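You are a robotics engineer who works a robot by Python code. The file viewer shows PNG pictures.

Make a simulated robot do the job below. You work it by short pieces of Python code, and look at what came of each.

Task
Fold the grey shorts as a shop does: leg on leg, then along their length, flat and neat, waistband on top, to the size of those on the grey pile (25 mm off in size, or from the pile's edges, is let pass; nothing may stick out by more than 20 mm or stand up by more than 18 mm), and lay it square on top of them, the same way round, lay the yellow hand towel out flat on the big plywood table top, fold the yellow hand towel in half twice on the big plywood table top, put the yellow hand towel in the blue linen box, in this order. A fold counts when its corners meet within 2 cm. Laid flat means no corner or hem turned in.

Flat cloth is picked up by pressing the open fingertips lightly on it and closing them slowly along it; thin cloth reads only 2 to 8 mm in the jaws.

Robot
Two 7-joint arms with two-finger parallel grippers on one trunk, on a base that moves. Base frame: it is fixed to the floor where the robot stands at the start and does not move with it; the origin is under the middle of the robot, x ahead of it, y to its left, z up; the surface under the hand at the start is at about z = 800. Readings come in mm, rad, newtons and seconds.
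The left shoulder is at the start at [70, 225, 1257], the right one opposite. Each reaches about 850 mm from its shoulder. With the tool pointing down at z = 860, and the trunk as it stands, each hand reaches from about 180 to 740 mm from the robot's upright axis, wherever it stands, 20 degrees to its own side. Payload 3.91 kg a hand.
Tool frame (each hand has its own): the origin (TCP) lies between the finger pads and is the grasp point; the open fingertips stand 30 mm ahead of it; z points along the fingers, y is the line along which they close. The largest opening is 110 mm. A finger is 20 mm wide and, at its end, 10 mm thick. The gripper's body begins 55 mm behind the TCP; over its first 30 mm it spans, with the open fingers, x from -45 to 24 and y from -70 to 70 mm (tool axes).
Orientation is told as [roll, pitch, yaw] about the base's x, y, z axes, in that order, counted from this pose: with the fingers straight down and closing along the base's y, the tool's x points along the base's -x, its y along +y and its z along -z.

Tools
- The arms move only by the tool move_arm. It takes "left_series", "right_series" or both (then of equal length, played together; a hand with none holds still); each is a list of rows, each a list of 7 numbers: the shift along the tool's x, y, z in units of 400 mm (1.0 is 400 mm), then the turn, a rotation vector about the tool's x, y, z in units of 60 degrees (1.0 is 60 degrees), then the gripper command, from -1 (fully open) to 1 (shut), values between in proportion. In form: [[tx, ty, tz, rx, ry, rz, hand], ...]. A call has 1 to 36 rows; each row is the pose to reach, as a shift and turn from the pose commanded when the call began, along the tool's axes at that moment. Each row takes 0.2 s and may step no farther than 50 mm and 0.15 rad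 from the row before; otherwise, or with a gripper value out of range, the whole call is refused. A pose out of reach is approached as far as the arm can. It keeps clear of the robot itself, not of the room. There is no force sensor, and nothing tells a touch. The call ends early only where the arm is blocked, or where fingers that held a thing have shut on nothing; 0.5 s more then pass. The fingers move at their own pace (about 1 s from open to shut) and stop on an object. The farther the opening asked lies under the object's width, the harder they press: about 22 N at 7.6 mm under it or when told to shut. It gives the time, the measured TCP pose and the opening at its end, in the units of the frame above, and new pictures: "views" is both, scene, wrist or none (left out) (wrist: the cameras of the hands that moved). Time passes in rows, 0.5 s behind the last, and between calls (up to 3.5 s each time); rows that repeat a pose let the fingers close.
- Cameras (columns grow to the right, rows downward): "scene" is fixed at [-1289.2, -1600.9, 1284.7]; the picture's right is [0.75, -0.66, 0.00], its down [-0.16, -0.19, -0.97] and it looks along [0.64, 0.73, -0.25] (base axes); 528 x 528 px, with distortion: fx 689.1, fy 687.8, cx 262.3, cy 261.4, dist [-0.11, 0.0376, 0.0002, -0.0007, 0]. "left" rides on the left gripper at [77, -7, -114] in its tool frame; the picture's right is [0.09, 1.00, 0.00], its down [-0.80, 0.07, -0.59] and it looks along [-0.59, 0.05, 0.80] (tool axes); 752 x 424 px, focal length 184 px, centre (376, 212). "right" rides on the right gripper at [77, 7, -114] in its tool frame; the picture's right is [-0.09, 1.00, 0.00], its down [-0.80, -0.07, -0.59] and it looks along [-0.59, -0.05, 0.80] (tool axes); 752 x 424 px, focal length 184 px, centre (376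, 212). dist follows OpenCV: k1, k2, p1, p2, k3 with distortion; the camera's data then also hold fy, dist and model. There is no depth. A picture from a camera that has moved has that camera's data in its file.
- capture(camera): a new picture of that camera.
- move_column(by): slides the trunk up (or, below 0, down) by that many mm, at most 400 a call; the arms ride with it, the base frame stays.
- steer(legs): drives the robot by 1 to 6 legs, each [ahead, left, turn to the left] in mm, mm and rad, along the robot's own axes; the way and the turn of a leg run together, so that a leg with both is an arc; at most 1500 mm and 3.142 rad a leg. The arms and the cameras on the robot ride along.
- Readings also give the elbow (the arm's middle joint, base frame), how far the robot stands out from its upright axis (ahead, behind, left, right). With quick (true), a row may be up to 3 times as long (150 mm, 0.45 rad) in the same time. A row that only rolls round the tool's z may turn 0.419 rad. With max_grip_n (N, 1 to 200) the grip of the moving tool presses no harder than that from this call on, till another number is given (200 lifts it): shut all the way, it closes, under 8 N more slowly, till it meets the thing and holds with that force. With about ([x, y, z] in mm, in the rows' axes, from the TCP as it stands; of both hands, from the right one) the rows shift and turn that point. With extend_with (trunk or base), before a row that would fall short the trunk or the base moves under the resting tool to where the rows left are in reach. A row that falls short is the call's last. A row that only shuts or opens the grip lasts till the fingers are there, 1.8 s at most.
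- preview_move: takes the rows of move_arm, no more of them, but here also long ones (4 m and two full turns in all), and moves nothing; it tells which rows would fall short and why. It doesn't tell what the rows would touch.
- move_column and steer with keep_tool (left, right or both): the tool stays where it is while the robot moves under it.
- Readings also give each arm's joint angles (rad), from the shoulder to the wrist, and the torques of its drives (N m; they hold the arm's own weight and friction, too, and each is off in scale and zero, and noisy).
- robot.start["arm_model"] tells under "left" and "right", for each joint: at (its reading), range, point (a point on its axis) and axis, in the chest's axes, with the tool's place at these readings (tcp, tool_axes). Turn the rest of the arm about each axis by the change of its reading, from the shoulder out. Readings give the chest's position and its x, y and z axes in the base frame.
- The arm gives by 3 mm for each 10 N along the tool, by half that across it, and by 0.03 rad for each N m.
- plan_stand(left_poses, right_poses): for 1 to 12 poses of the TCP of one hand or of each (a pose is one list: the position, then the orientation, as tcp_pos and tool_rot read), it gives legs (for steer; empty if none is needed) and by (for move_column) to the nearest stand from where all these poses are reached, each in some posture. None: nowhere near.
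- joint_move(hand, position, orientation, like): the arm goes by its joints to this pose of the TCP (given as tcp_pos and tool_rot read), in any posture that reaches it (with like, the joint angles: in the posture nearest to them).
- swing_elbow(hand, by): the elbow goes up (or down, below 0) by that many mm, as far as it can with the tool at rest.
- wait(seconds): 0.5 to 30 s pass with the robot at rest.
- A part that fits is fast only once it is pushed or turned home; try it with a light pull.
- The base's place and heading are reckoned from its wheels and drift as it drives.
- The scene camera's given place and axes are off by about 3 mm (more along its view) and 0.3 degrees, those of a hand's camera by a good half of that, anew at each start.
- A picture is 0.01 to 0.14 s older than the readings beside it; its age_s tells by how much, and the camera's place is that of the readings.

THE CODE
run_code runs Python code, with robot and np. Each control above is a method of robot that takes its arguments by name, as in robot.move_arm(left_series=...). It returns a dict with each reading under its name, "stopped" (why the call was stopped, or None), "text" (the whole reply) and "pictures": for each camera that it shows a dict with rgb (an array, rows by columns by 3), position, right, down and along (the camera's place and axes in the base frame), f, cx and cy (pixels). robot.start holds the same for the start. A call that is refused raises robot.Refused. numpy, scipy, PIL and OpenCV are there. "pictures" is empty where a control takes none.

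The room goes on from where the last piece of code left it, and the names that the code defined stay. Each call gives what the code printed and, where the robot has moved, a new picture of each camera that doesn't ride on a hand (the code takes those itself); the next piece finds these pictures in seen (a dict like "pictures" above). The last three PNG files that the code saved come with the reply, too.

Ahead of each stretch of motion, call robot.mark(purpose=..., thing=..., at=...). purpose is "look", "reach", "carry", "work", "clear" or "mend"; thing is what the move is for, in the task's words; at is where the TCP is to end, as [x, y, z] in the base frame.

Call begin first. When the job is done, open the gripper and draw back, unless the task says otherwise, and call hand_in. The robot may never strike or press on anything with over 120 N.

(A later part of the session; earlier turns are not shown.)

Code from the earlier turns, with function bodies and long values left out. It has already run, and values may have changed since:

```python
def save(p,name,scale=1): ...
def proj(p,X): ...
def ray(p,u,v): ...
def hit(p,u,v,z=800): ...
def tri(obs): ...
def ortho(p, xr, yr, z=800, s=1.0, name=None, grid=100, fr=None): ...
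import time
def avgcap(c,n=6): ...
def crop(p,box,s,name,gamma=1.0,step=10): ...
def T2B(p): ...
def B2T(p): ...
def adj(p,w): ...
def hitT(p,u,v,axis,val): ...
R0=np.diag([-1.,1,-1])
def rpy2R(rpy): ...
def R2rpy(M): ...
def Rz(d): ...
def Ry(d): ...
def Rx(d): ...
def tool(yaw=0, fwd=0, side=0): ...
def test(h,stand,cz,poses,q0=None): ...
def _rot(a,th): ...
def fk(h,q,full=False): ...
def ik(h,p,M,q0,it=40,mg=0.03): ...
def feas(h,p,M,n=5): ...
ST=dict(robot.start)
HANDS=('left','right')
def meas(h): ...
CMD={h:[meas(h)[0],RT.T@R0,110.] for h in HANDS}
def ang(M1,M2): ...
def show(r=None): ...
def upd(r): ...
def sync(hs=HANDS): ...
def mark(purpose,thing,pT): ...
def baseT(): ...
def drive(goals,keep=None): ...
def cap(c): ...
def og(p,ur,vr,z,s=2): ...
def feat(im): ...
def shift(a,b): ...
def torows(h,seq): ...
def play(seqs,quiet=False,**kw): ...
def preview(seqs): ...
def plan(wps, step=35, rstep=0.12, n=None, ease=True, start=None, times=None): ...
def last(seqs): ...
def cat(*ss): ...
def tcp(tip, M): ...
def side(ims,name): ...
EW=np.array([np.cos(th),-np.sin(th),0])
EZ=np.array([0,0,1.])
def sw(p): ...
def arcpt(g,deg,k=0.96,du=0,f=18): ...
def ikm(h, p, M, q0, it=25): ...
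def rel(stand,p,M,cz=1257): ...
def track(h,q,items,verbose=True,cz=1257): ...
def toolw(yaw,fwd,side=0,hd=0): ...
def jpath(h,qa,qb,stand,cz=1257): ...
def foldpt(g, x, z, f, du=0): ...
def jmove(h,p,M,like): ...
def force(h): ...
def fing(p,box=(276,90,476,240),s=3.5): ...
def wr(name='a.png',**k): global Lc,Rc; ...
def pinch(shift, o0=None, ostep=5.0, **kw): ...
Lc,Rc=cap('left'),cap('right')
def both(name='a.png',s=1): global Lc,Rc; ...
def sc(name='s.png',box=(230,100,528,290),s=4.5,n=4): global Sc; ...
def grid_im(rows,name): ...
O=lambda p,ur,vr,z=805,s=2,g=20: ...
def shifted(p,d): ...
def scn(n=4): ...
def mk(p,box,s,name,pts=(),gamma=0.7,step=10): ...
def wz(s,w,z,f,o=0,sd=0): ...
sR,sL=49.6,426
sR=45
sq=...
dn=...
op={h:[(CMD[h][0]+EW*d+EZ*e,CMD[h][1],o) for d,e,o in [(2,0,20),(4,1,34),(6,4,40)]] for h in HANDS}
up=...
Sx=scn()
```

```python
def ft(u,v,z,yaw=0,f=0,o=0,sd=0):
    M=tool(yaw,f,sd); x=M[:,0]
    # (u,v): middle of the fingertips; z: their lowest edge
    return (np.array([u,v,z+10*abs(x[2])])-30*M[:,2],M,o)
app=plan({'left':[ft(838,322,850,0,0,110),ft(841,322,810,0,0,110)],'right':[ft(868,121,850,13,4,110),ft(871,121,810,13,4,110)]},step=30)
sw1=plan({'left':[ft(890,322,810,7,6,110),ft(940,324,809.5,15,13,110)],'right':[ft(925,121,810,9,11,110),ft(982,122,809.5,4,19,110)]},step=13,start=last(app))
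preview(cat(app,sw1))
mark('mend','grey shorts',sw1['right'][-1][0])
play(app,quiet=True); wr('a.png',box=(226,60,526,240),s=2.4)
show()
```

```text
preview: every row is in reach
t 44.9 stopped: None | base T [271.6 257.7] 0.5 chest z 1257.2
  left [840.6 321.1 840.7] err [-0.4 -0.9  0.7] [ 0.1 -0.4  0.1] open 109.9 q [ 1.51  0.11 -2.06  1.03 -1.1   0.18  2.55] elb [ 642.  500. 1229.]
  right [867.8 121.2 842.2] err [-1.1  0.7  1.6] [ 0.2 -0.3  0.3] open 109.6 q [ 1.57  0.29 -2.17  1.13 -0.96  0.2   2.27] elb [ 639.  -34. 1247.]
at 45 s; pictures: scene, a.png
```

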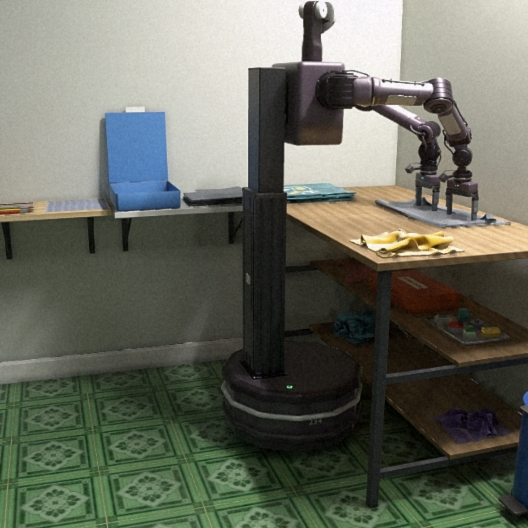

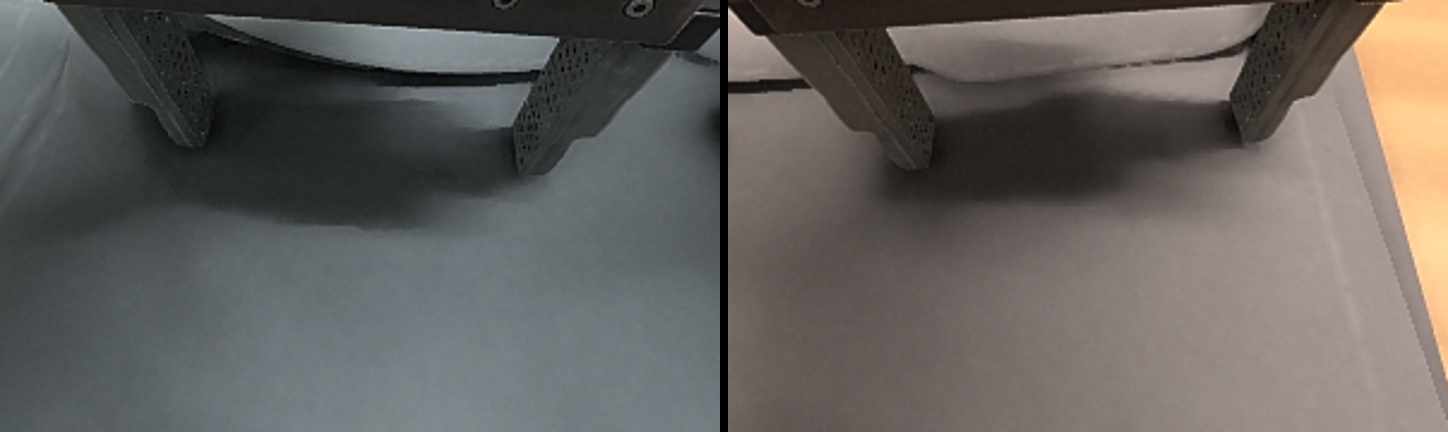

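```python
sw1=plan({'left':[ft(890,322,809.3,7,6,110),ft(938,324,809,15,13,110)],'right':[ft(925,121,808.3,9,11,110),ft(982,122,808,4,19,110)]},step=13)
play(sw1)
both(); Sx=scn(); mk(Sx,(360,150,520,235),9,'s.png',[[722,20,805],[1000,6,805],[709,500,805],[697,210,805]],0.6)
```

```text
t 48.1 stopped: None | base T [271.6 257.7] 0.5 chest z 1257.2
  left [930.3 323.  841.6] err [-1.2  0.7  1.1] [-0.  -0.3  0.1] open 109.9 q [ 1.43 -0.06 -2.06  0.62 -1.03  0.09  2.63] elb [ 637.  449. 1205.]
  right [970.9 122.4 841.6] err [-1.4  1.1  2. ] [ 0.2 -0.2  0.3] open 109.6 q [ 1.46  0.16 -2.12  0.76 -0.81  0.11  2.27] elb [ 642.    2. 1214.]
at 48 s; pictures: scene, a.png, s.png
```

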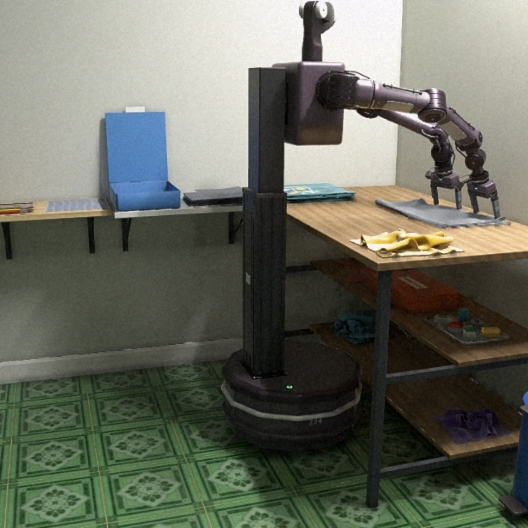

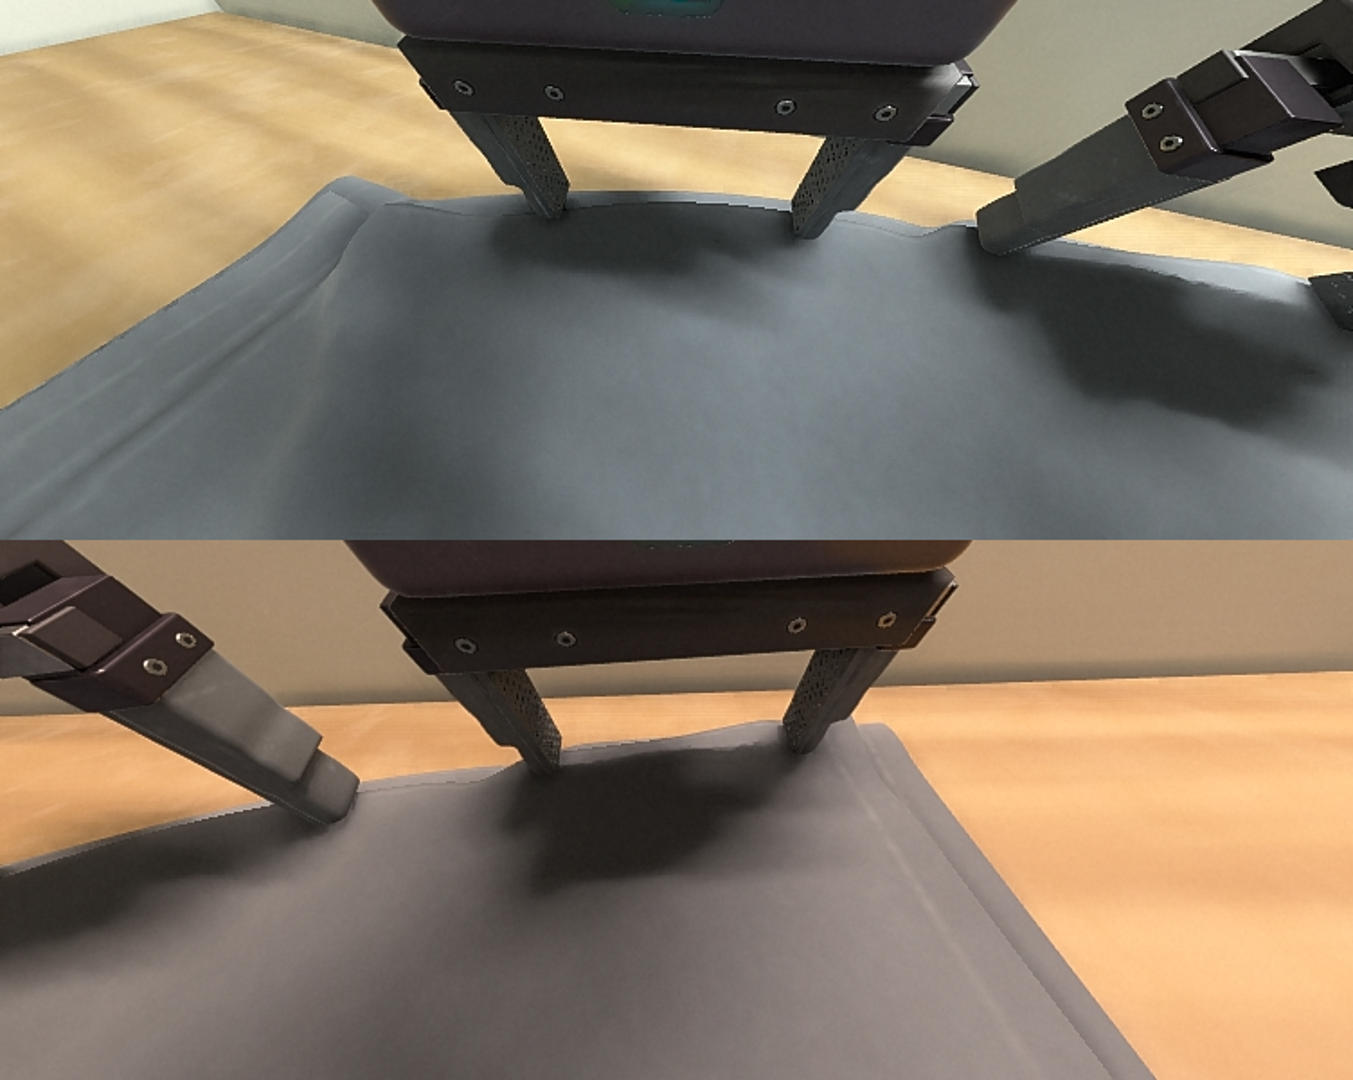

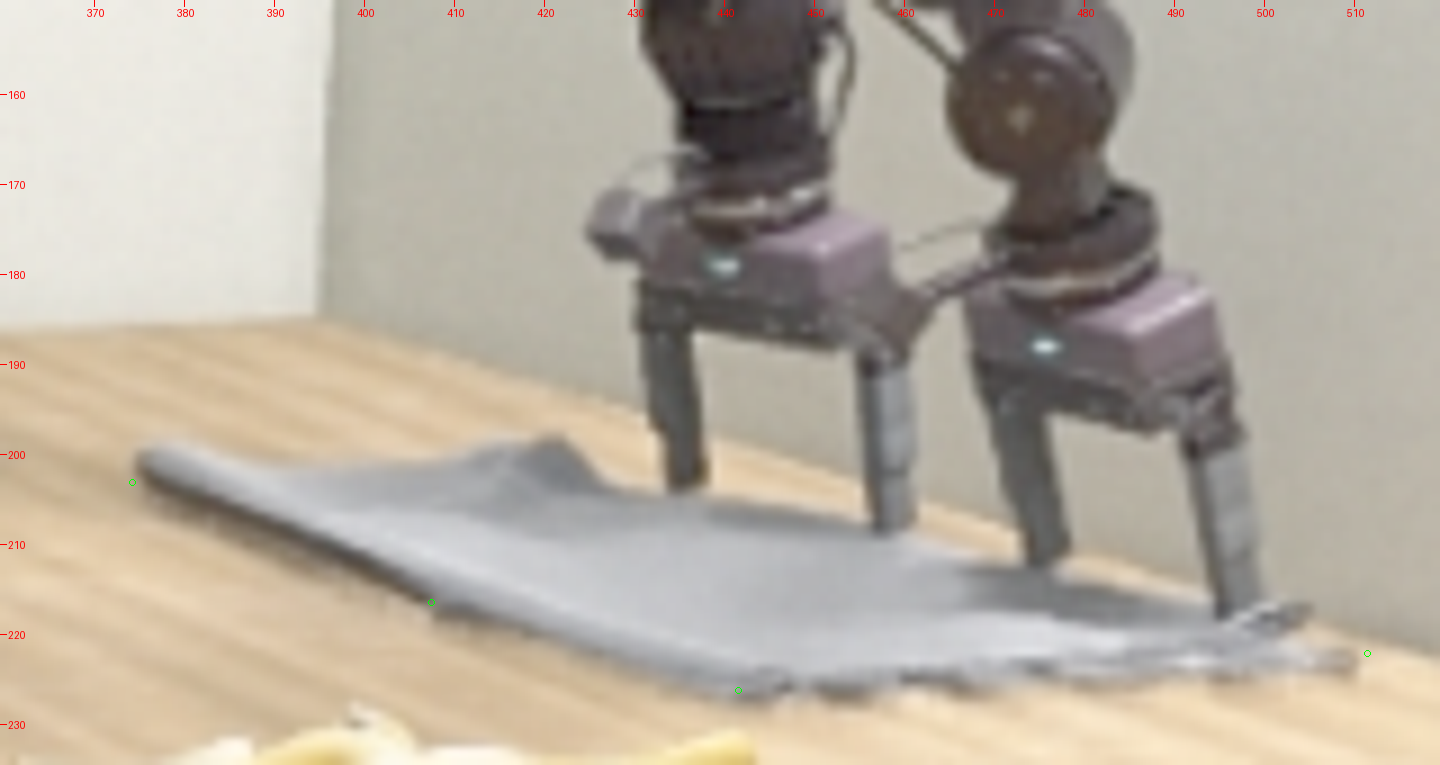

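```python
sq=plan({'left':[ft(930,330,835,12,11,100),ft(860,415,900,-3,0,40)],'right':[ft(975,120,835,4,18,100),ft(925,55,900,-3,8,40)]},step=35)
mark('mend','grey shorts',sq['left'][-1][0])
play(sq)
both(); Sx=scn(); mk(Sx,(360,150,520,235),9,'s.png',[[722,20,805],[1000,6,805],[709,500,805],[697,210,805]],0.6)
grid_im([[O(Rc,(780,1040),(-40,560),808,2,20)],[O(Lc,(720,1040),(-40,560),808,2,20)]],'b.png')
```

```text
t 50.4 stopped: None | base T [271.6 257.7] 0.5 chest z 1257.7
  left [859.  415.4 931. ] err [-1.   0.4  1. ] [-0.  -0.5  0.3] open 40.0 q [ 1.67  0.38 -1.97  1.2  -1.25  0.21  2.35] elb [ 628.  579. 1278.]
  right [919.1  56.  932.4] err [-1.7  0.7  1.3] [ 0.2 -0.4 -0.1] open 40.2 q [ 1.7   0.4  -2.09  1.09 -1.09  0.22  2.37] elb [ 629.  -67. 1286.]
at 50 s; pictures: scene, a.png, s.png, b.png
```

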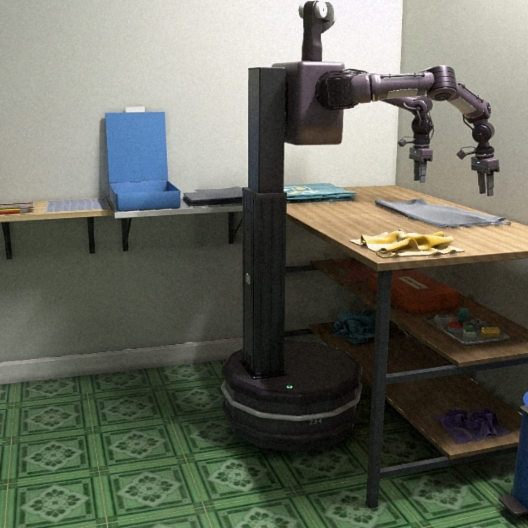

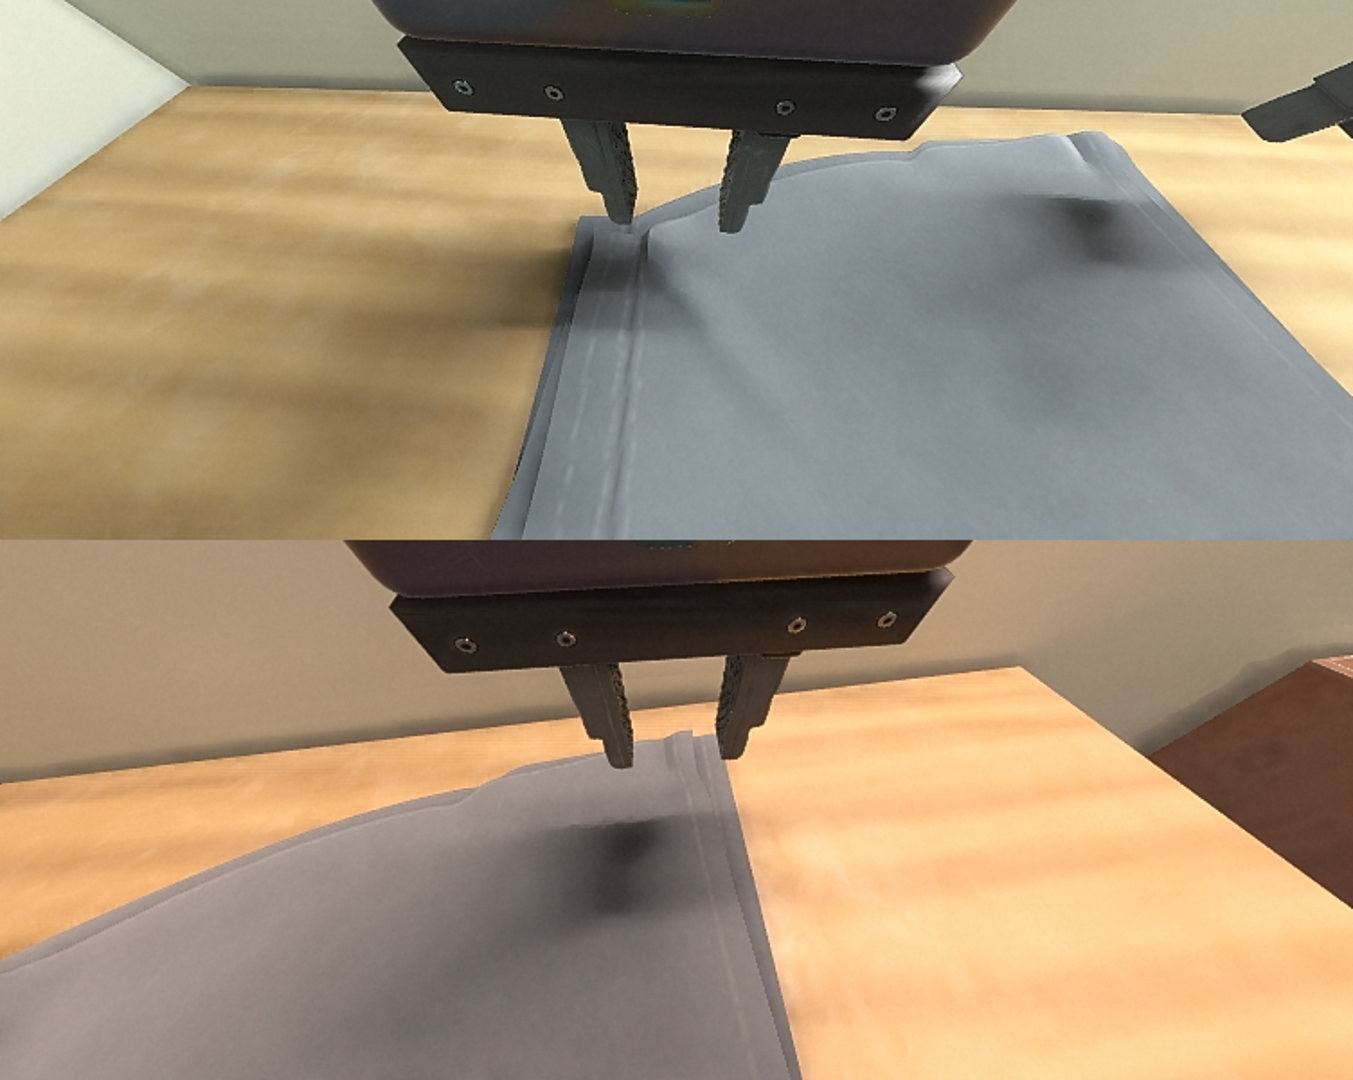

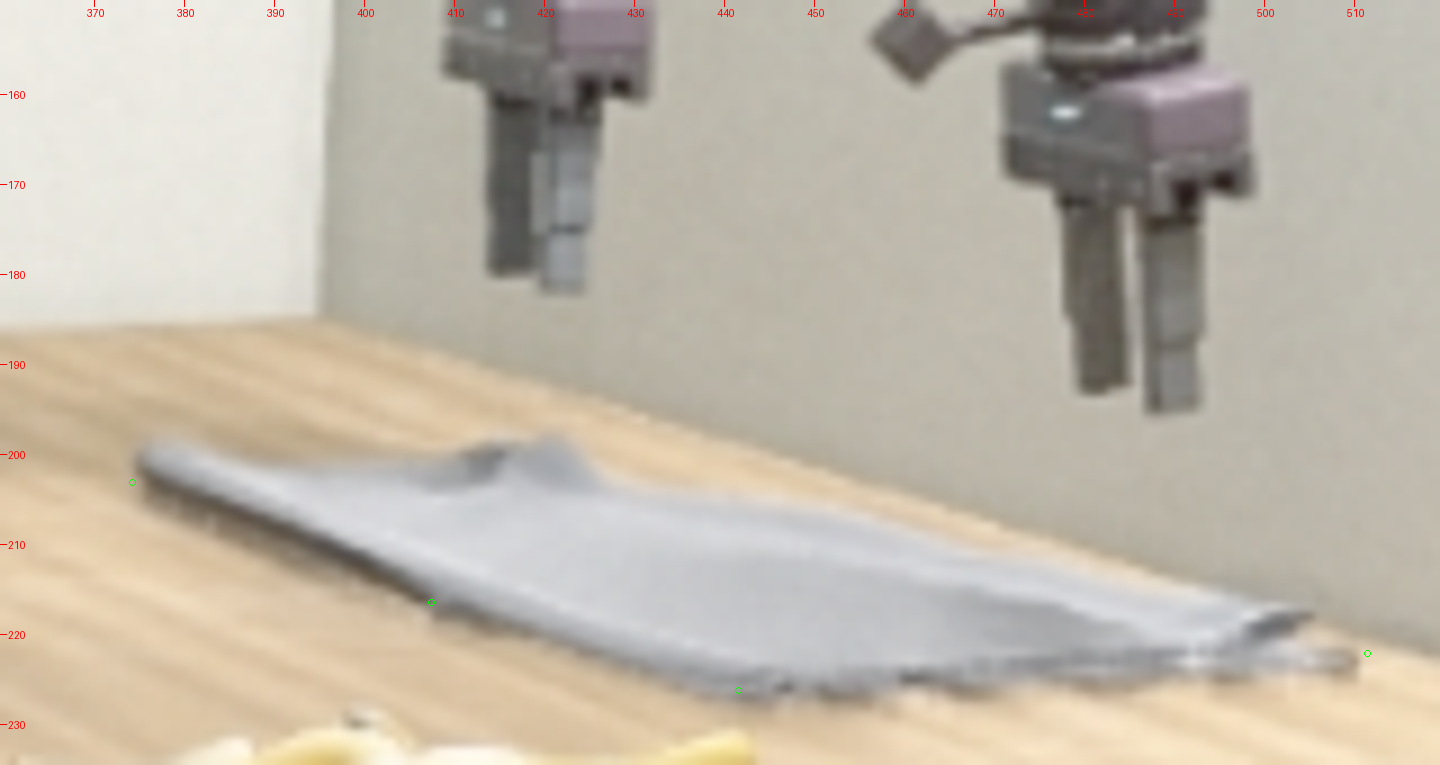

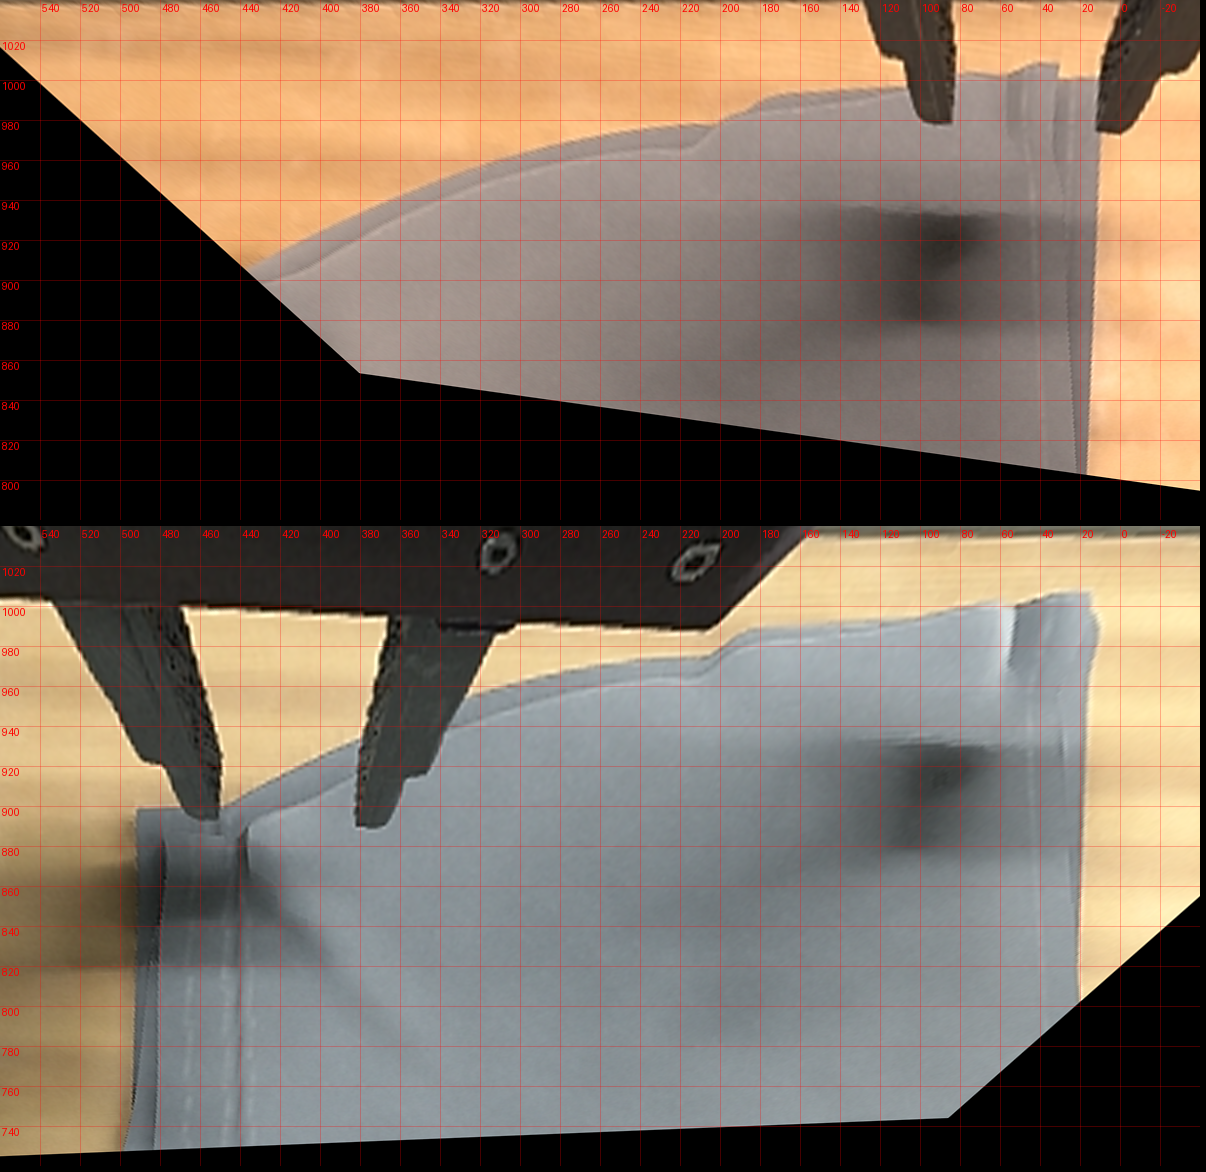

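```python
mark('mend','grey shorts',ft(872,463,804,-3,0,0)[0])
sq=plan({'left':[ft(871,462,825,-3,0,0),ft(871,462,803.5,-3,0,0)],'right':[ft(975,47,825,-3,17,0),ft(975,47,802.3,-3,17,0)]},times=[4,3],n=8)
play(sq); wr()
```

```text
t 52.3 stopped: None | base T [271.6 257.7] 0.5 chest z 1257.9
  left [870.2 462.2 836.7] err [-0.8  0.2  3.2] [-0.  -0.2  0.2] open 0.0 q [ 1.5   0.36 -2.08  0.99 -1.08  0.22  2.22] elb [ 629.  573. 1229.]
  right [964.8  48.5 836.4] err [-1.4  1.1  2.5] [ 0.4 -0.4 -0. ] open 0.0 q [ 1.46  0.29 -2.12  0.79 -0.82  0.12  2.29] elb [ 636.  -35. 1215.]
at 52 s; pictures: scene, a.png
```

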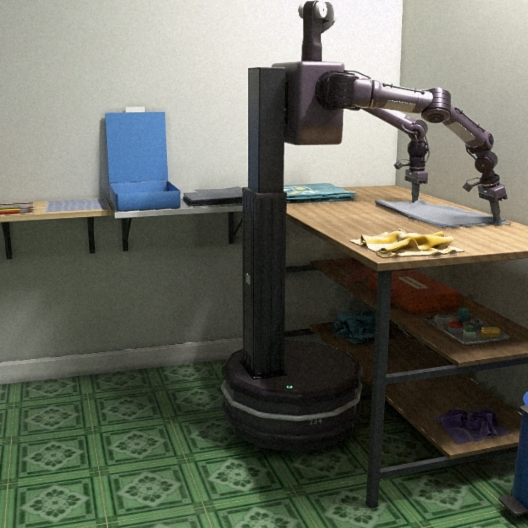

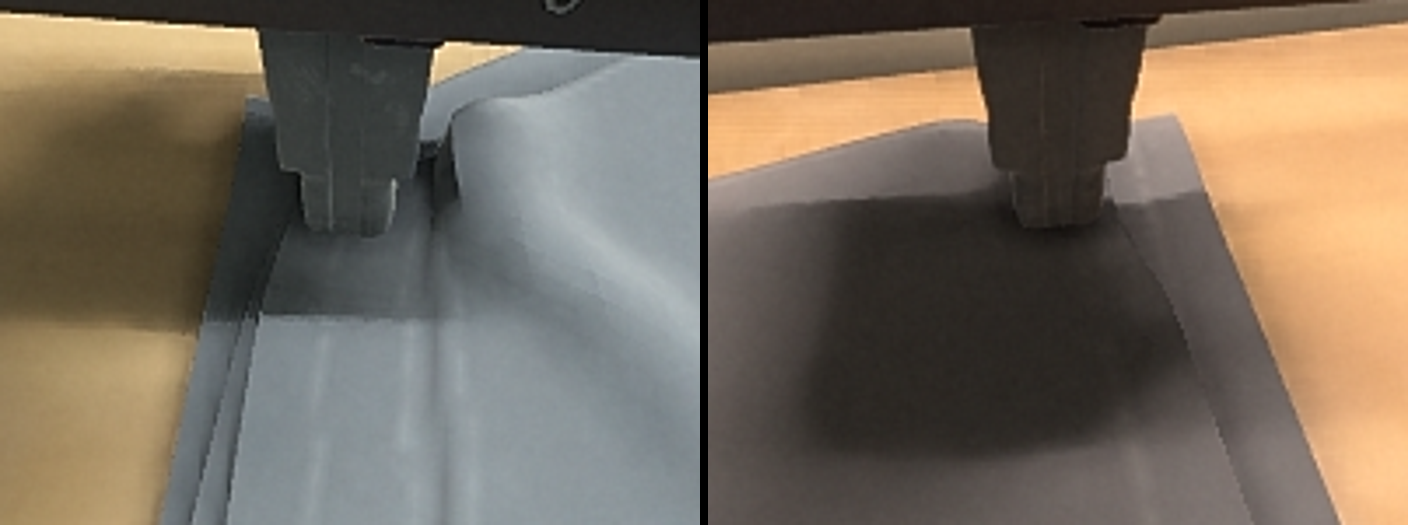

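```python
sq=plan({'left':[ft(871,462,805.2,-3,0,0),ft(878,477,805.2,-3,0,0)],'right':[ft(975,47,802.3,-3,17,0),ft(975,25,802.3,-3,17,0)]},times=[1,5],n=7,ease=False)
play(sq); wr()
both('b.png'); Sx=scn(); mk(Sx,(360,150,520,235),9,'s.png',[[722,20,805],[1000,6,805],[709,500,805],[697,210,805]],0.6)
```

```text
t 54.1 stopped: None | base T [271.6 257.7] 0.5 chest z 1258.0
  left [877.  476.  837.1] err [-1.  -1.   1.9] [-0.2 -0.1  0.2] open 0.0 q [ 1.5   0.36 -2.09  0.94 -1.08  0.25  2.18] elb [ 628.  573. 1227.]
  right [964.5  28.2 836.3] err [-1.8  2.7  2.4] [ 0.5 -0.3  0. ] open 0.0 q [ 1.48  0.33 -2.16  0.81 -0.78  0.15  2.3 ] elb [ 634.  -46. 1220.]
at 54 s; pictures: scene, a.png, b.png, s.png
```

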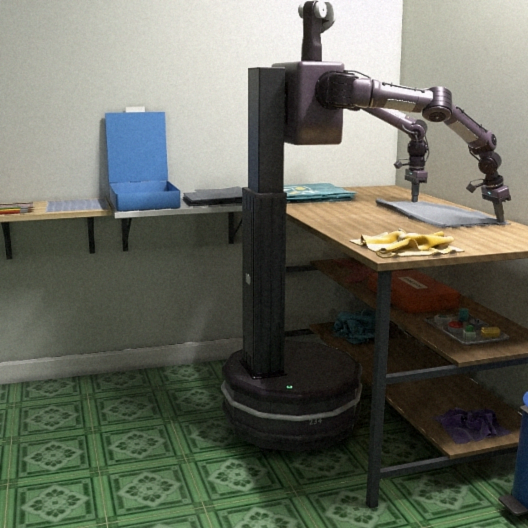

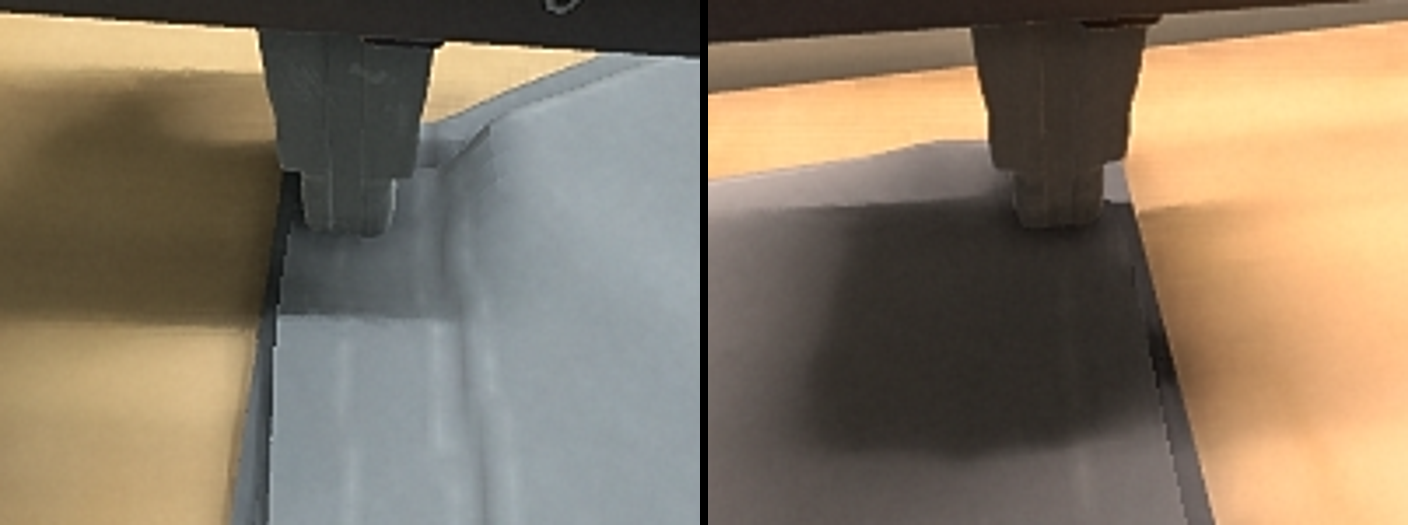

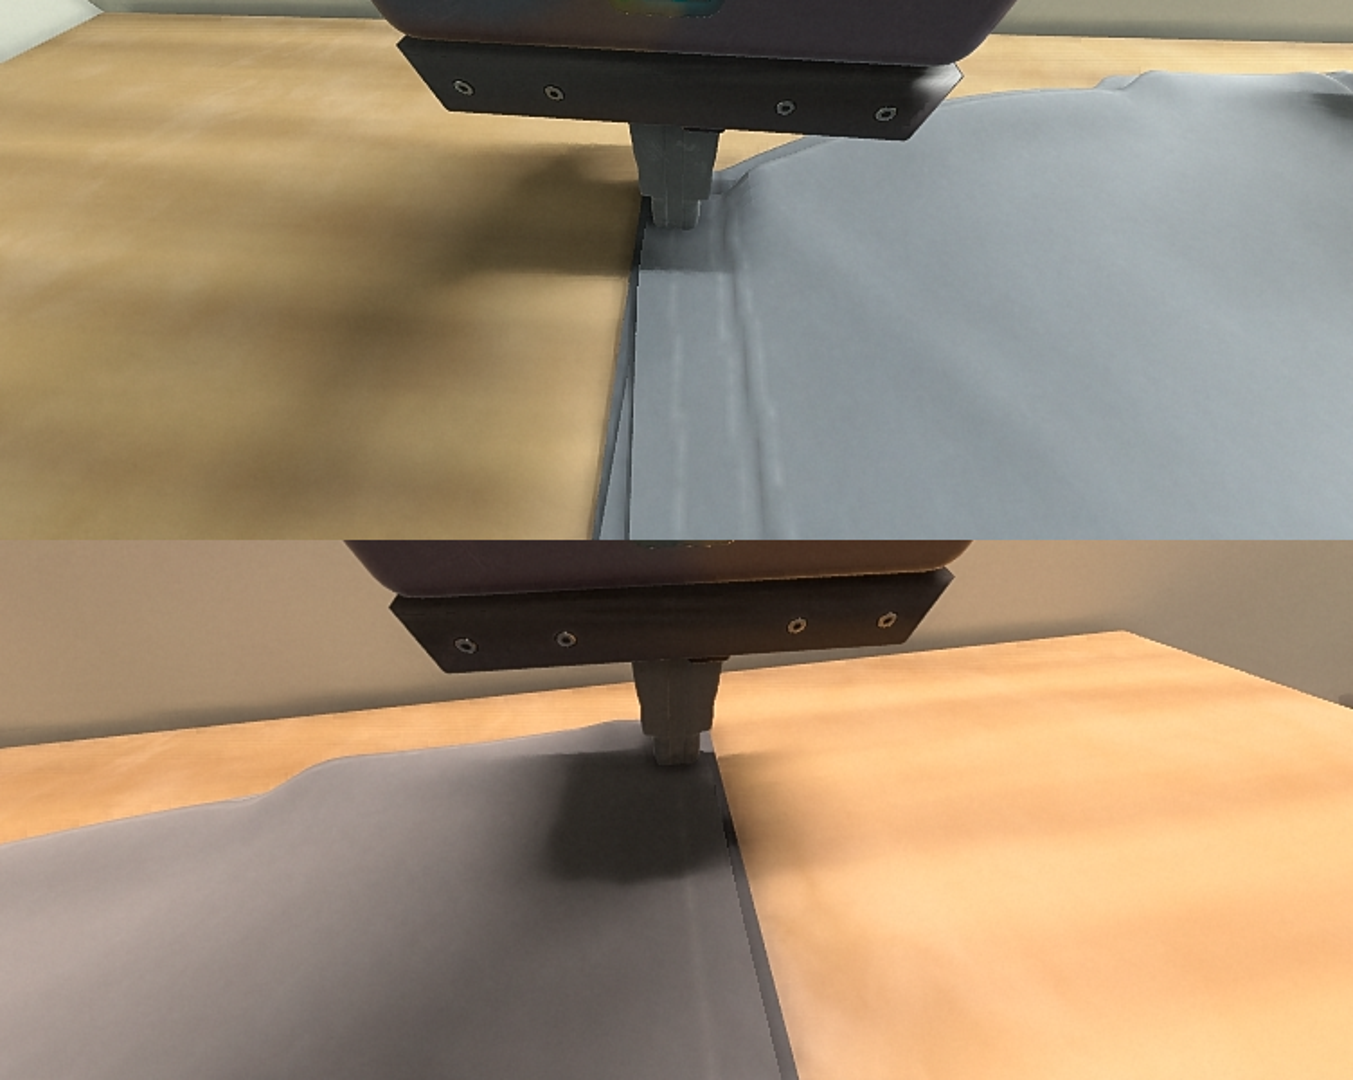

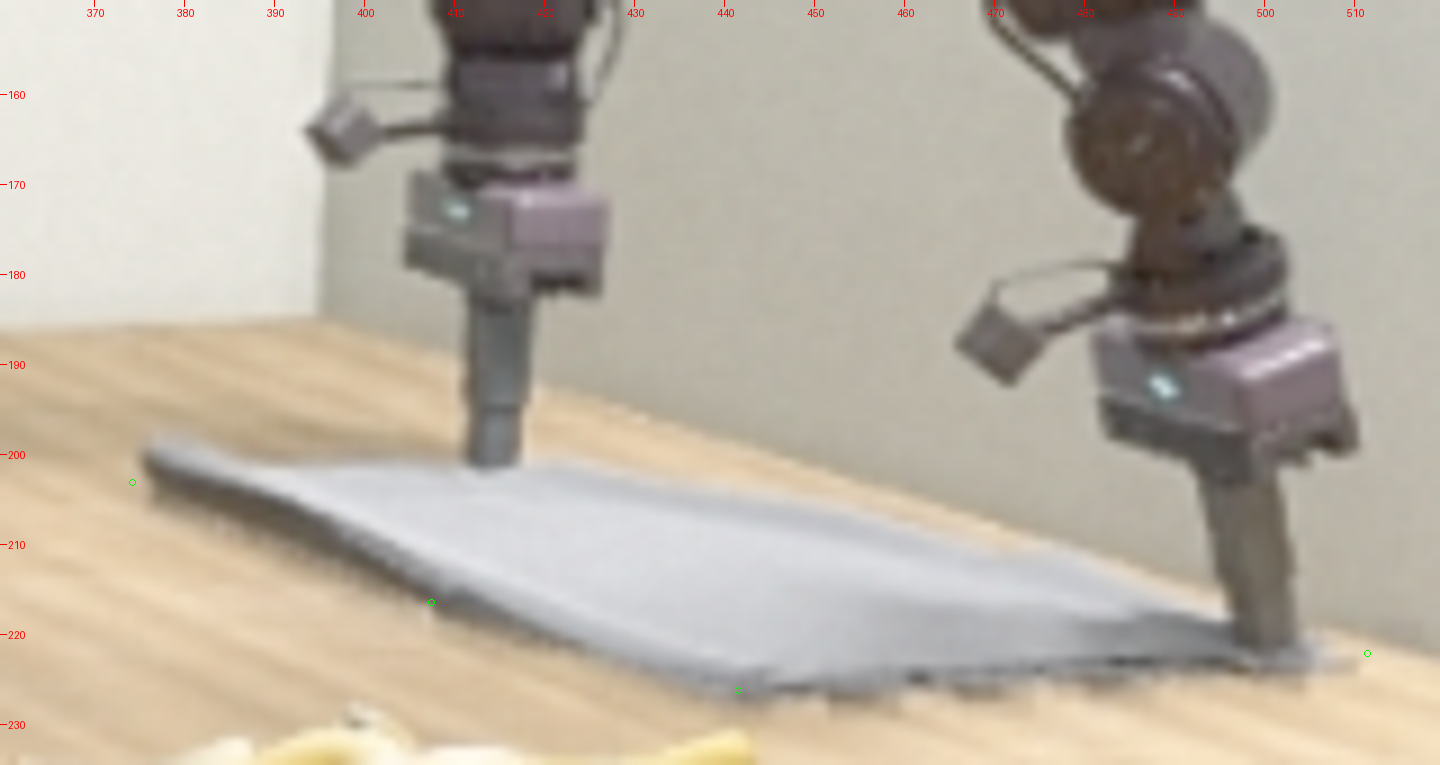

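```python
mk(Sx,(170,175,260,220),14,'a.png',[[267,668,833],[8,666,833],[270,931,833],[10,850,833],[85,952,825]],0.6,5)
def caps(h,q,stand,cz):
    t,Rt,P,Ax=fk(h,q,True); Rb=Rz(stand[2]); W=lambda p: Rb@(p+[-1,-3.3,0])+[stand[0],stand[1],cz]
    cam=t+Rt@np.array([77,0,-114]); bc=t+Rt@np.array([-10,0,-80])
    return [(W(P[1]),W(P[3]),55),(W(P[3]),W(P[4]),50),(W(P[4]),W(P[5]),48),(W(P[5]),W(t-90*Rt[:,2]),42),(W(bc-40*Rt[:,1]),W(bc+40*Rt[:,1]),40),(W(cam),W(cam),26),(W(t-55*Rt[:,2]),W(t+25*Rt[:,2]),18)]
def segd(a,b,c,d):
    s=np.linspace(0,1,9)[:,None]; X=a+(b-a)*s; Y=c+(d-c)*s; return np.linalg.norm(X[:,None]-Y[None],axis=2).min()
def gap(cl,cr): return min(segd(a,b,c,d)-r-s for a,b,r in cl for c,d,s in cr)
def sim(items,q=None,verbose=True):
    # items: (stand,cz,{hand:(p,M)})
    q=dict(q or {h:ST[h+'_joint angles'] for h in HANDS}); wm=9; wg=1e3; wall=1e3
    for stand,cz,d in items:
        o=[]
        for h in d:
            q[h],e,mg=ikm(h,*rel(stand,d[h][0],d[h][1],cz),q[h],it=12); m=mg if e<2 else -e/100; wm=min(wm,m); o.append((h[0],np.round(q[h],1),round(m,2)))
        c={h:caps(h,q[h],stand,cz) for h in HANDS}; g=gap(c['left'],c['right']); wg=min(wg,g)
        w=min(975-max(a[1],b[1])-r for h in HANDS for a,b,r in c[h]); wall=min(wall,w)
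        if verbose: print('  ',*[x for t in o for x in t],'gap',round(g),'wall',round(w))
    return round(wm,2),round(wg),round(wall),q
b1=(271.6,257.7,0.5)
def fp(u,v,z,yaw,f,sd=0,o=0):
    M=Rz(yaw)@Rx(sd)@Ry(-f)@R0; return (np.array([u,v,z])-30*M[:,2],M,o)
res={}
for far,near in (('left','right'),('right','left')):
    it=[(b1,1257,{far:fp(958,218,808,-3,14),near:fp(722,229,808,-3,4)}),(b1,1257,{far:fp(930,218,950,-3,14),near:fp(694,229,950,-3,4)}),(b1,1350,{far:fp(900,218,1150,-3,14),near:fp(664,229,1150,-3,4)})]
    print(far,'far'); res[far]=sim(it)
```

```text
left far
   l [ 1.2 -0.4 -2.6  0.  -0.8  0.6  2.6] -0.43 r [ 1.3  0.3 -1.8  1.5 -1.3 -0.3  2.8] 0.17 gap -29 wall 440
   l [ 1.5 -0.3 -1.1  0.2 -1.3 -0.6  1.8] 0.11 r [ 1.6  0.4 -1.7  1.8 -1.5 -0.   3. ] -0.16 gap 15 wall 440
   l [ 1.9 -0.2 -2.   0.8 -1.3  0.4  2.5] 0.16 r [ 2.   0.4 -1.7  1.8 -1.5  0.3  3. ] -0.43 gap -3 wall 440
right far
   r [ 1.3 -0.3 -2.6  0.2 -0.8  0.6  2.6] -0.04 l [ 1.4  0.1 -1.8  1.4 -1.2 -0.2  2.8] 0.22 gap -46 wall 430
   r [ 1.7  0.  -2.   0.9 -1.2  0.2  2.6] 0.31 l [ 1.6  0.2 -1.7  1.7 -1.5 -0.   3. ] 0.0 gap 12 wall 408
   r [ 2.   0.1 -2.1  1.1 -1.2  0.4  2.7] 0.26 l [ 1.9  0.2 -1.7  1.7 -1.5  0.3  3. ] -0.28 gap 12 wall 404
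at 54 s; pictures: a.png
```

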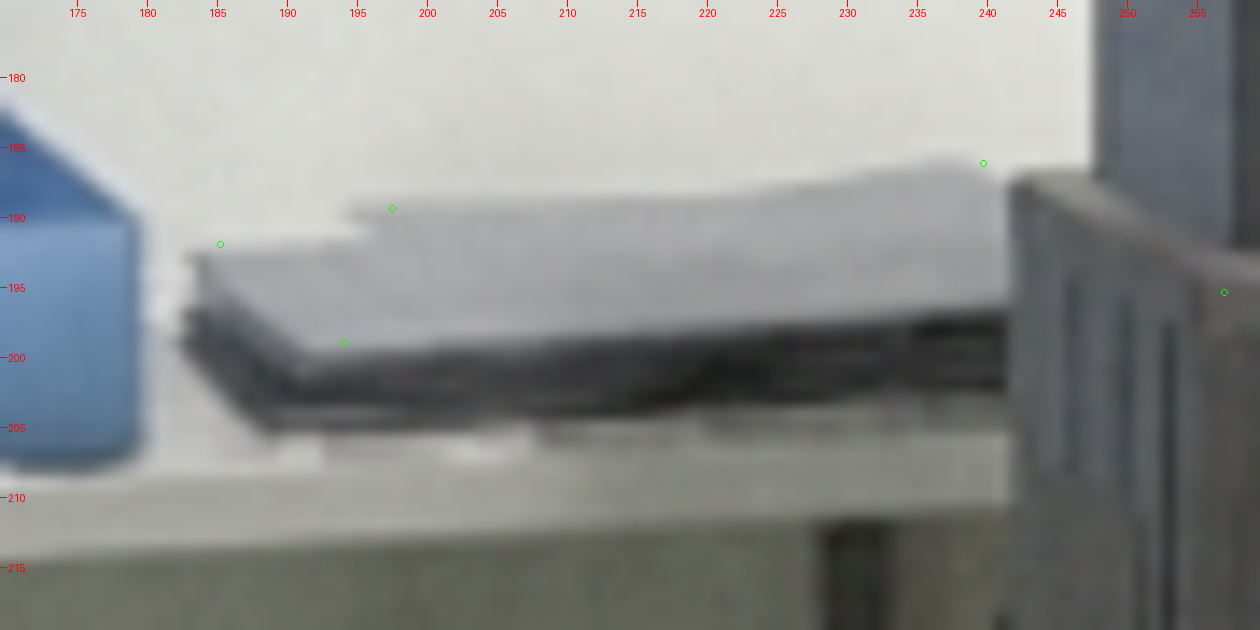

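```python
QN={h:np.array([1.6,0.5,-2.0,1.5,-1.1,0,2.5]) for h in HANDS}
def stand_ok(st,m=22):
    u,v,hd=st; Rb=Rz(hd)[:2,:2]; C=np.array([[-175,85],[-175,-85],[-45,85],[-45,-85]])@Rb.T+[u,v]
    return C[:,0].max()<310-m and C[:,1].max()<623-m and u+262<603-m and v+262<960-m and np.hypot(u-345,v+300)>300
t0=time.time(); out=[]
for far,near,hds,vs in (('left','right',(-60,-45,-30,-15),(260,330,400,470)),('right','left',(15,30,45,60),(40,110,180,250))):
  for hd in hds:
    for v in vs:
      for u in (300,280,260,240):
        if stand_ok((u,v,hd)): break
      else: continue
      for cz in (1220,):
        st=(u,v,hd)
        r1=sim([(st,cz,{far:fp(958,218,808,-3,14),near:fp(722,229,808,-3,14)}),(st,cz,{far:fp(938,218,930,-3,14),near:fp(702,229,930,-3,14)})],QN,False)
        r2=sim([(st,cz+130,{far:fp(890,218,1160,-3,14),near:fp(654,229,1160,-3,14)})],r1[3],False)
        print(far,st,cz,r1[:2],r2[:2])
print(time.time()-t0)
```

```text
left (240, 260, -45) 1220 (np.float64(-0.58), 120) (np.float64(-0.61), 94)
left (240, 330, -45) 1220 (np.float64(-0.21), 86) (np.float64(0.07), 78)
left (240, 400, -45) 1220 (np.float64(0.02), 78) (np.float64(0.07), 78)
left (280, 260, -30) 1220 (np.float64(0.11), 78) (np.float64(0.0), 78)
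left (280, 330, -30) 1220 (np.float64(0.2), 78) (np.float64(0.05), 78)
left (280, 400, -30) 1220 (np.float64(0.21), 78) (np.float64(0.07), 78)
left (300, 260, -15) 1220 (np.float64(-0.15), 68) (np.float64(-0.52), 41)
left (300, 330, -15) 1220 (np.float64(0.0), 54) (np.float64(-0.33), 57)
left (300, 400, -15) 1220 (np.float64(-0.15), 25) (np.float64(-0.37), 69)
left (300, 470, -15) 1220 (np.float64(-0.5), 49) (np.float64(-0.13), 56)
right (300, 40, 15) 1220 (np.float64(-0.16), 44) (np.float64(0.09), 78)
right (300, 110, 15) 1220 (np.float64(0.12), 69) (np.float64(-0.04), 76)
right (300, 180, 15) 1220 (np.float64(0.03), 78) (np.float64(-0.27), 60)
right (300, 250, 15) 1220 (np.float64(0.0), 77) (np.float64(-0.4), 49)
right (280, 40, 30) 1220 (np.float64(0.15), 78) (np.float64(0.0), 78)
right (280, 110, 30) 1220 (np.float64(0.13), 78) (np.float64(-0.03), 80)
right (280, 180, 30) 1220 (np.float64(0.14), 78) (np.float64(0.0), 78)
right (280, 250, 30) 1220 (np.float64(0.01), 78) (np.float64(0.03), 78)
right (240, 40, 45) 1220 (np.float64(0.08), 78) (np.float64(0.0), 79)
right (240, 110, 45) 1220 (np.float64(-0.06), 78) (np.float64(0.0), 78)
right (240, 180, 45) 1220 (np.float64(-0.57), 101) (np.float64(-0.03), 80)
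right (240, 250, 45) 1220 (np.float64(-0.74), 105) (np.float64(-0.79), 59)
0.8952677249908447
at 54 s; pictures: none, as the robot has not moved
```

```python
def lay(far,near,st,cz,lean=35,fF=14,fN=10,verbose=False):
    it=[]
    for u,z,sd in ((0,1130,0),(20,1080,5),(100,1005,18),(190,915,30),(268,850,lean)):
        it.append((st,cz,{far:fp(u,920,z,90,fF,sd),near:fp(u,690,z,90,fN,sd)}))
    return sim(it,QN,verbose)
print(fp(0,0,0,90,0,30)[1][:,2])
out=[]
for far,near,hds in (('left','right',(30,45,60,75)),('right','left',(90,105,120,135))):
  for hd in hds:
    for u in (-150,-80,-10,60,130,200,260):
      for v in (260,320,380,440):
        st=(u,v,hd)
        if not stand_ok(st): continue
        for cz in (1280,1380):
            r=lay(far,near,st,cz); out.append((min(r[0],r[1]/300),far,st,cz,r[:3]))
out.sort(key=lambda x:-x[0])
for o in out[:25]: print(o[1:])
```

```text
[-5.00000000e-01  1.11022302e-16 -8.66025404e-01]
('left', (130, 320, 75), 1280, (np.float64(-0.3), 41, 31))
('left', (60, 380, 60), 1280, (np.float64(-0.44), 45, 1))
('right', (130, 260, 90), 1380, (np.float64(-0.5), 5, 29))
('left', (-10, 380, 45), 1280, (np.float64(-0.6), 38, -19))
('left', (-10, 320, 45), 1280, (np.float64(-0.62), 38, 14))
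('right', (130, 320, 90), 1380, (np.float64(-0.62), 24, 31))
('left', (60, 320, 60), 1280, (np.float64(-0.63), 32, 32))
('left', (-10, 440, 60), 1380, (np.float64(-0.64), 46, -22))
('left', (60, 320, 75), 1280, (np.float64(-0.64), 29, 31))
('right', (200, 320, 90), 1380, (np.float64(-0.64), 11, 24))
('left', (60, 380, 45), 1380, (np.float64(-0.65), 36, -3))
('left', (-10, 380, 30), 1380, (np.float64(-0.66), 29, -14))
('left', (130, 380, 60), 1280, (np.float64(-0.67), 34, 7))
('left', (60, 440, 60), 1380, (np.float64(-0.68), 33, -20))
('left', (130, 320, 60), 1280, (np.float64(-0.69), 44, 31))
('left', (60, 380, 75), 1280, (np.float64(-0.69), 14, 27))
('left', (130, 380, 75), 1280, (np.float64(-0.69), 11, 29))
('left', (-80, 380, 30), 1380, (np.float64(-0.7), 45, -22))
('left', (60, 380, 75), 1380, (np.float64(-0.7), 14, 31))
('left', (200, 320, 75), 1280, (np.float64(-0.71), 49, 31))
('left', (130, 380, 60), 1380, (np.float64(-0.72), 47, 17))
('left', (-80, 440, 60), 1280, (np.float64(-0.74), 45, -30))
('left', (60, 440, 60), 1280, (np.float64(-0.75), 33, -31))
('left', (130, 320, 60), 1380, (np.float64(-0.75), 25, 31))
('left', (-10, 380, 45), 1380, (np.float64(-0.78), 29, -11))
at 54 s; pictures: none, as the robot has not moved
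```

```python
print(lay('left','right',(130,320,75),1280,verbose=True)[:3])
def best(far,near,u,z,sd,hds,czs,fF=14,fN=10,top=6):
    out=[]
    for hd in hds:
      for bu in range(-200,261,65):
        for bv in (230,290,350,410):
          st=(bu,bv,hd)
          if not stand_ok(st): continue
          for cz in czs:
            r=sim([(st,cz,{far:fp(u,920,z,90,fF,sd),near:fp(u,690,z,90,fN,sd)})],QN,False); out.append((min(r[0],r[1]/250,r[2]/100),st,cz,r[:3]))
    out.sort(key=lambda x:-x[0])
    for o in out[:top]: print('  ',o[1:])
for sd in (0,20,35):
    print('end',sd); best('left','right',268,850,sd,(30,45,60,75),(1150,1250,1350))
print('start'); best('left','right',0,1130,0,(30,45,60,75),(1350,1440))
```

```text
l [ 2.4  0.7 -2.3  1.7 -1.3  0.3  2.7] 0.19 r [ 2.1 -0.4 -1.5  1.3 -1.5  0.4  3. ] -0.27 gap 44 wall 31
   l [ 2.2  0.6 -2.3  1.7 -1.2  0.2  2.8] 0.22 r [ 1.9 -0.3 -1.5  1.4 -1.5  0.2  3. ] -0.3 gap 41 wall 32
   l [ 2.   0.2 -2.3  1.4 -1.3  0.2  2.9] 0.12 r [ 1.4  0.2 -1.4  1.9 -1.4 -0.3  3. ] 0.0 gap 61 wall 31
   l [ 1.5 -0.4 -2.5  0.5 -1.5  0.4  2.6] 0.0 r [ 1.2  0.6 -1.5  2.  -1.  -0.2  2.5] 0.48 gap 43 wall 32
   l [ 1.  -0.4 -0.9  0.3  0.1 -1.6  0.8] -0.16 r [ 1.   0.9 -1.5  1.9 -0.8 -0.1  2.1] 0.65 gap 48 wall 42
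(np.float64(-0.3), 41, 31)
end 0
   ((-70, 350, 45), 1350, (np.float64(0.29), 64, 32))
   ((-5, 290, 45), 1350, (np.float64(0.34), 64, 32))
   ((60, 290, 60), 1350, (np.float64(0.35), 64, 31))
   ((60, 350, 60), 1350, (np.float64(0.27), 64, 32))
   ((125, 230, 60), 1250, (np.float64(0.3), 64, 31))
   ((125, 290, 60), 1350, (np.float64(0.38), 64, 32))
end 20
   ((190, 290, 60), 1350, (np.float64(0.2), 64, 31))
   ((190, 230, 60), 1250, (np.float64(0.17), 49, 32))
   ((125, 290, 45), 1350, (np.float64(0.16), 64, 32))
   ((190, 290, 45), 1350, (np.float64(0.16), 64, 31))
   ((125, 230, 45), 1250, (np.float64(0.15), 64, 32))
   ((125, 350, 60), 1350, (np.float64(0.14), 64, 31))
end 35
   ((190, 350, 75), 1350, (np.float64(0.15), 64, 31))
   ((190, 290, 45), 1350, (np.float64(0.1), 64, 32))
   ((255, 290, 45), 1350, (np.float64(0.1), 64, 32))
   ((190, 230, 45), 1250, (np.float64(0.05), 61, 32))
   ((125, 350, 45), 1350, (np.float64(0.04), 64, 32))
   ((190, 350, 60), 1350, (np.float64(0.04), 64, 32))
start
   ((-135, 230, 60), 1440, (np.float64(0.25), 64, 32))
   ((-135, 230, 60), 1350, (np.float64(0.2), 61, 32))
   ((-200, 230, 60), 1440, (np.float64(0.24), 49, 32))
   ((-200, 230, 60), 1350, (np.float64(0.19), 40, 32))
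   ((-70, 230, 60), 1350, (np.float64(0.15), 64, 31))
   ((-200, 290, 60), 1440, (np.float64(0.14), 64, 32))
at 54 s; pictures: none, as the robot has not moved
```

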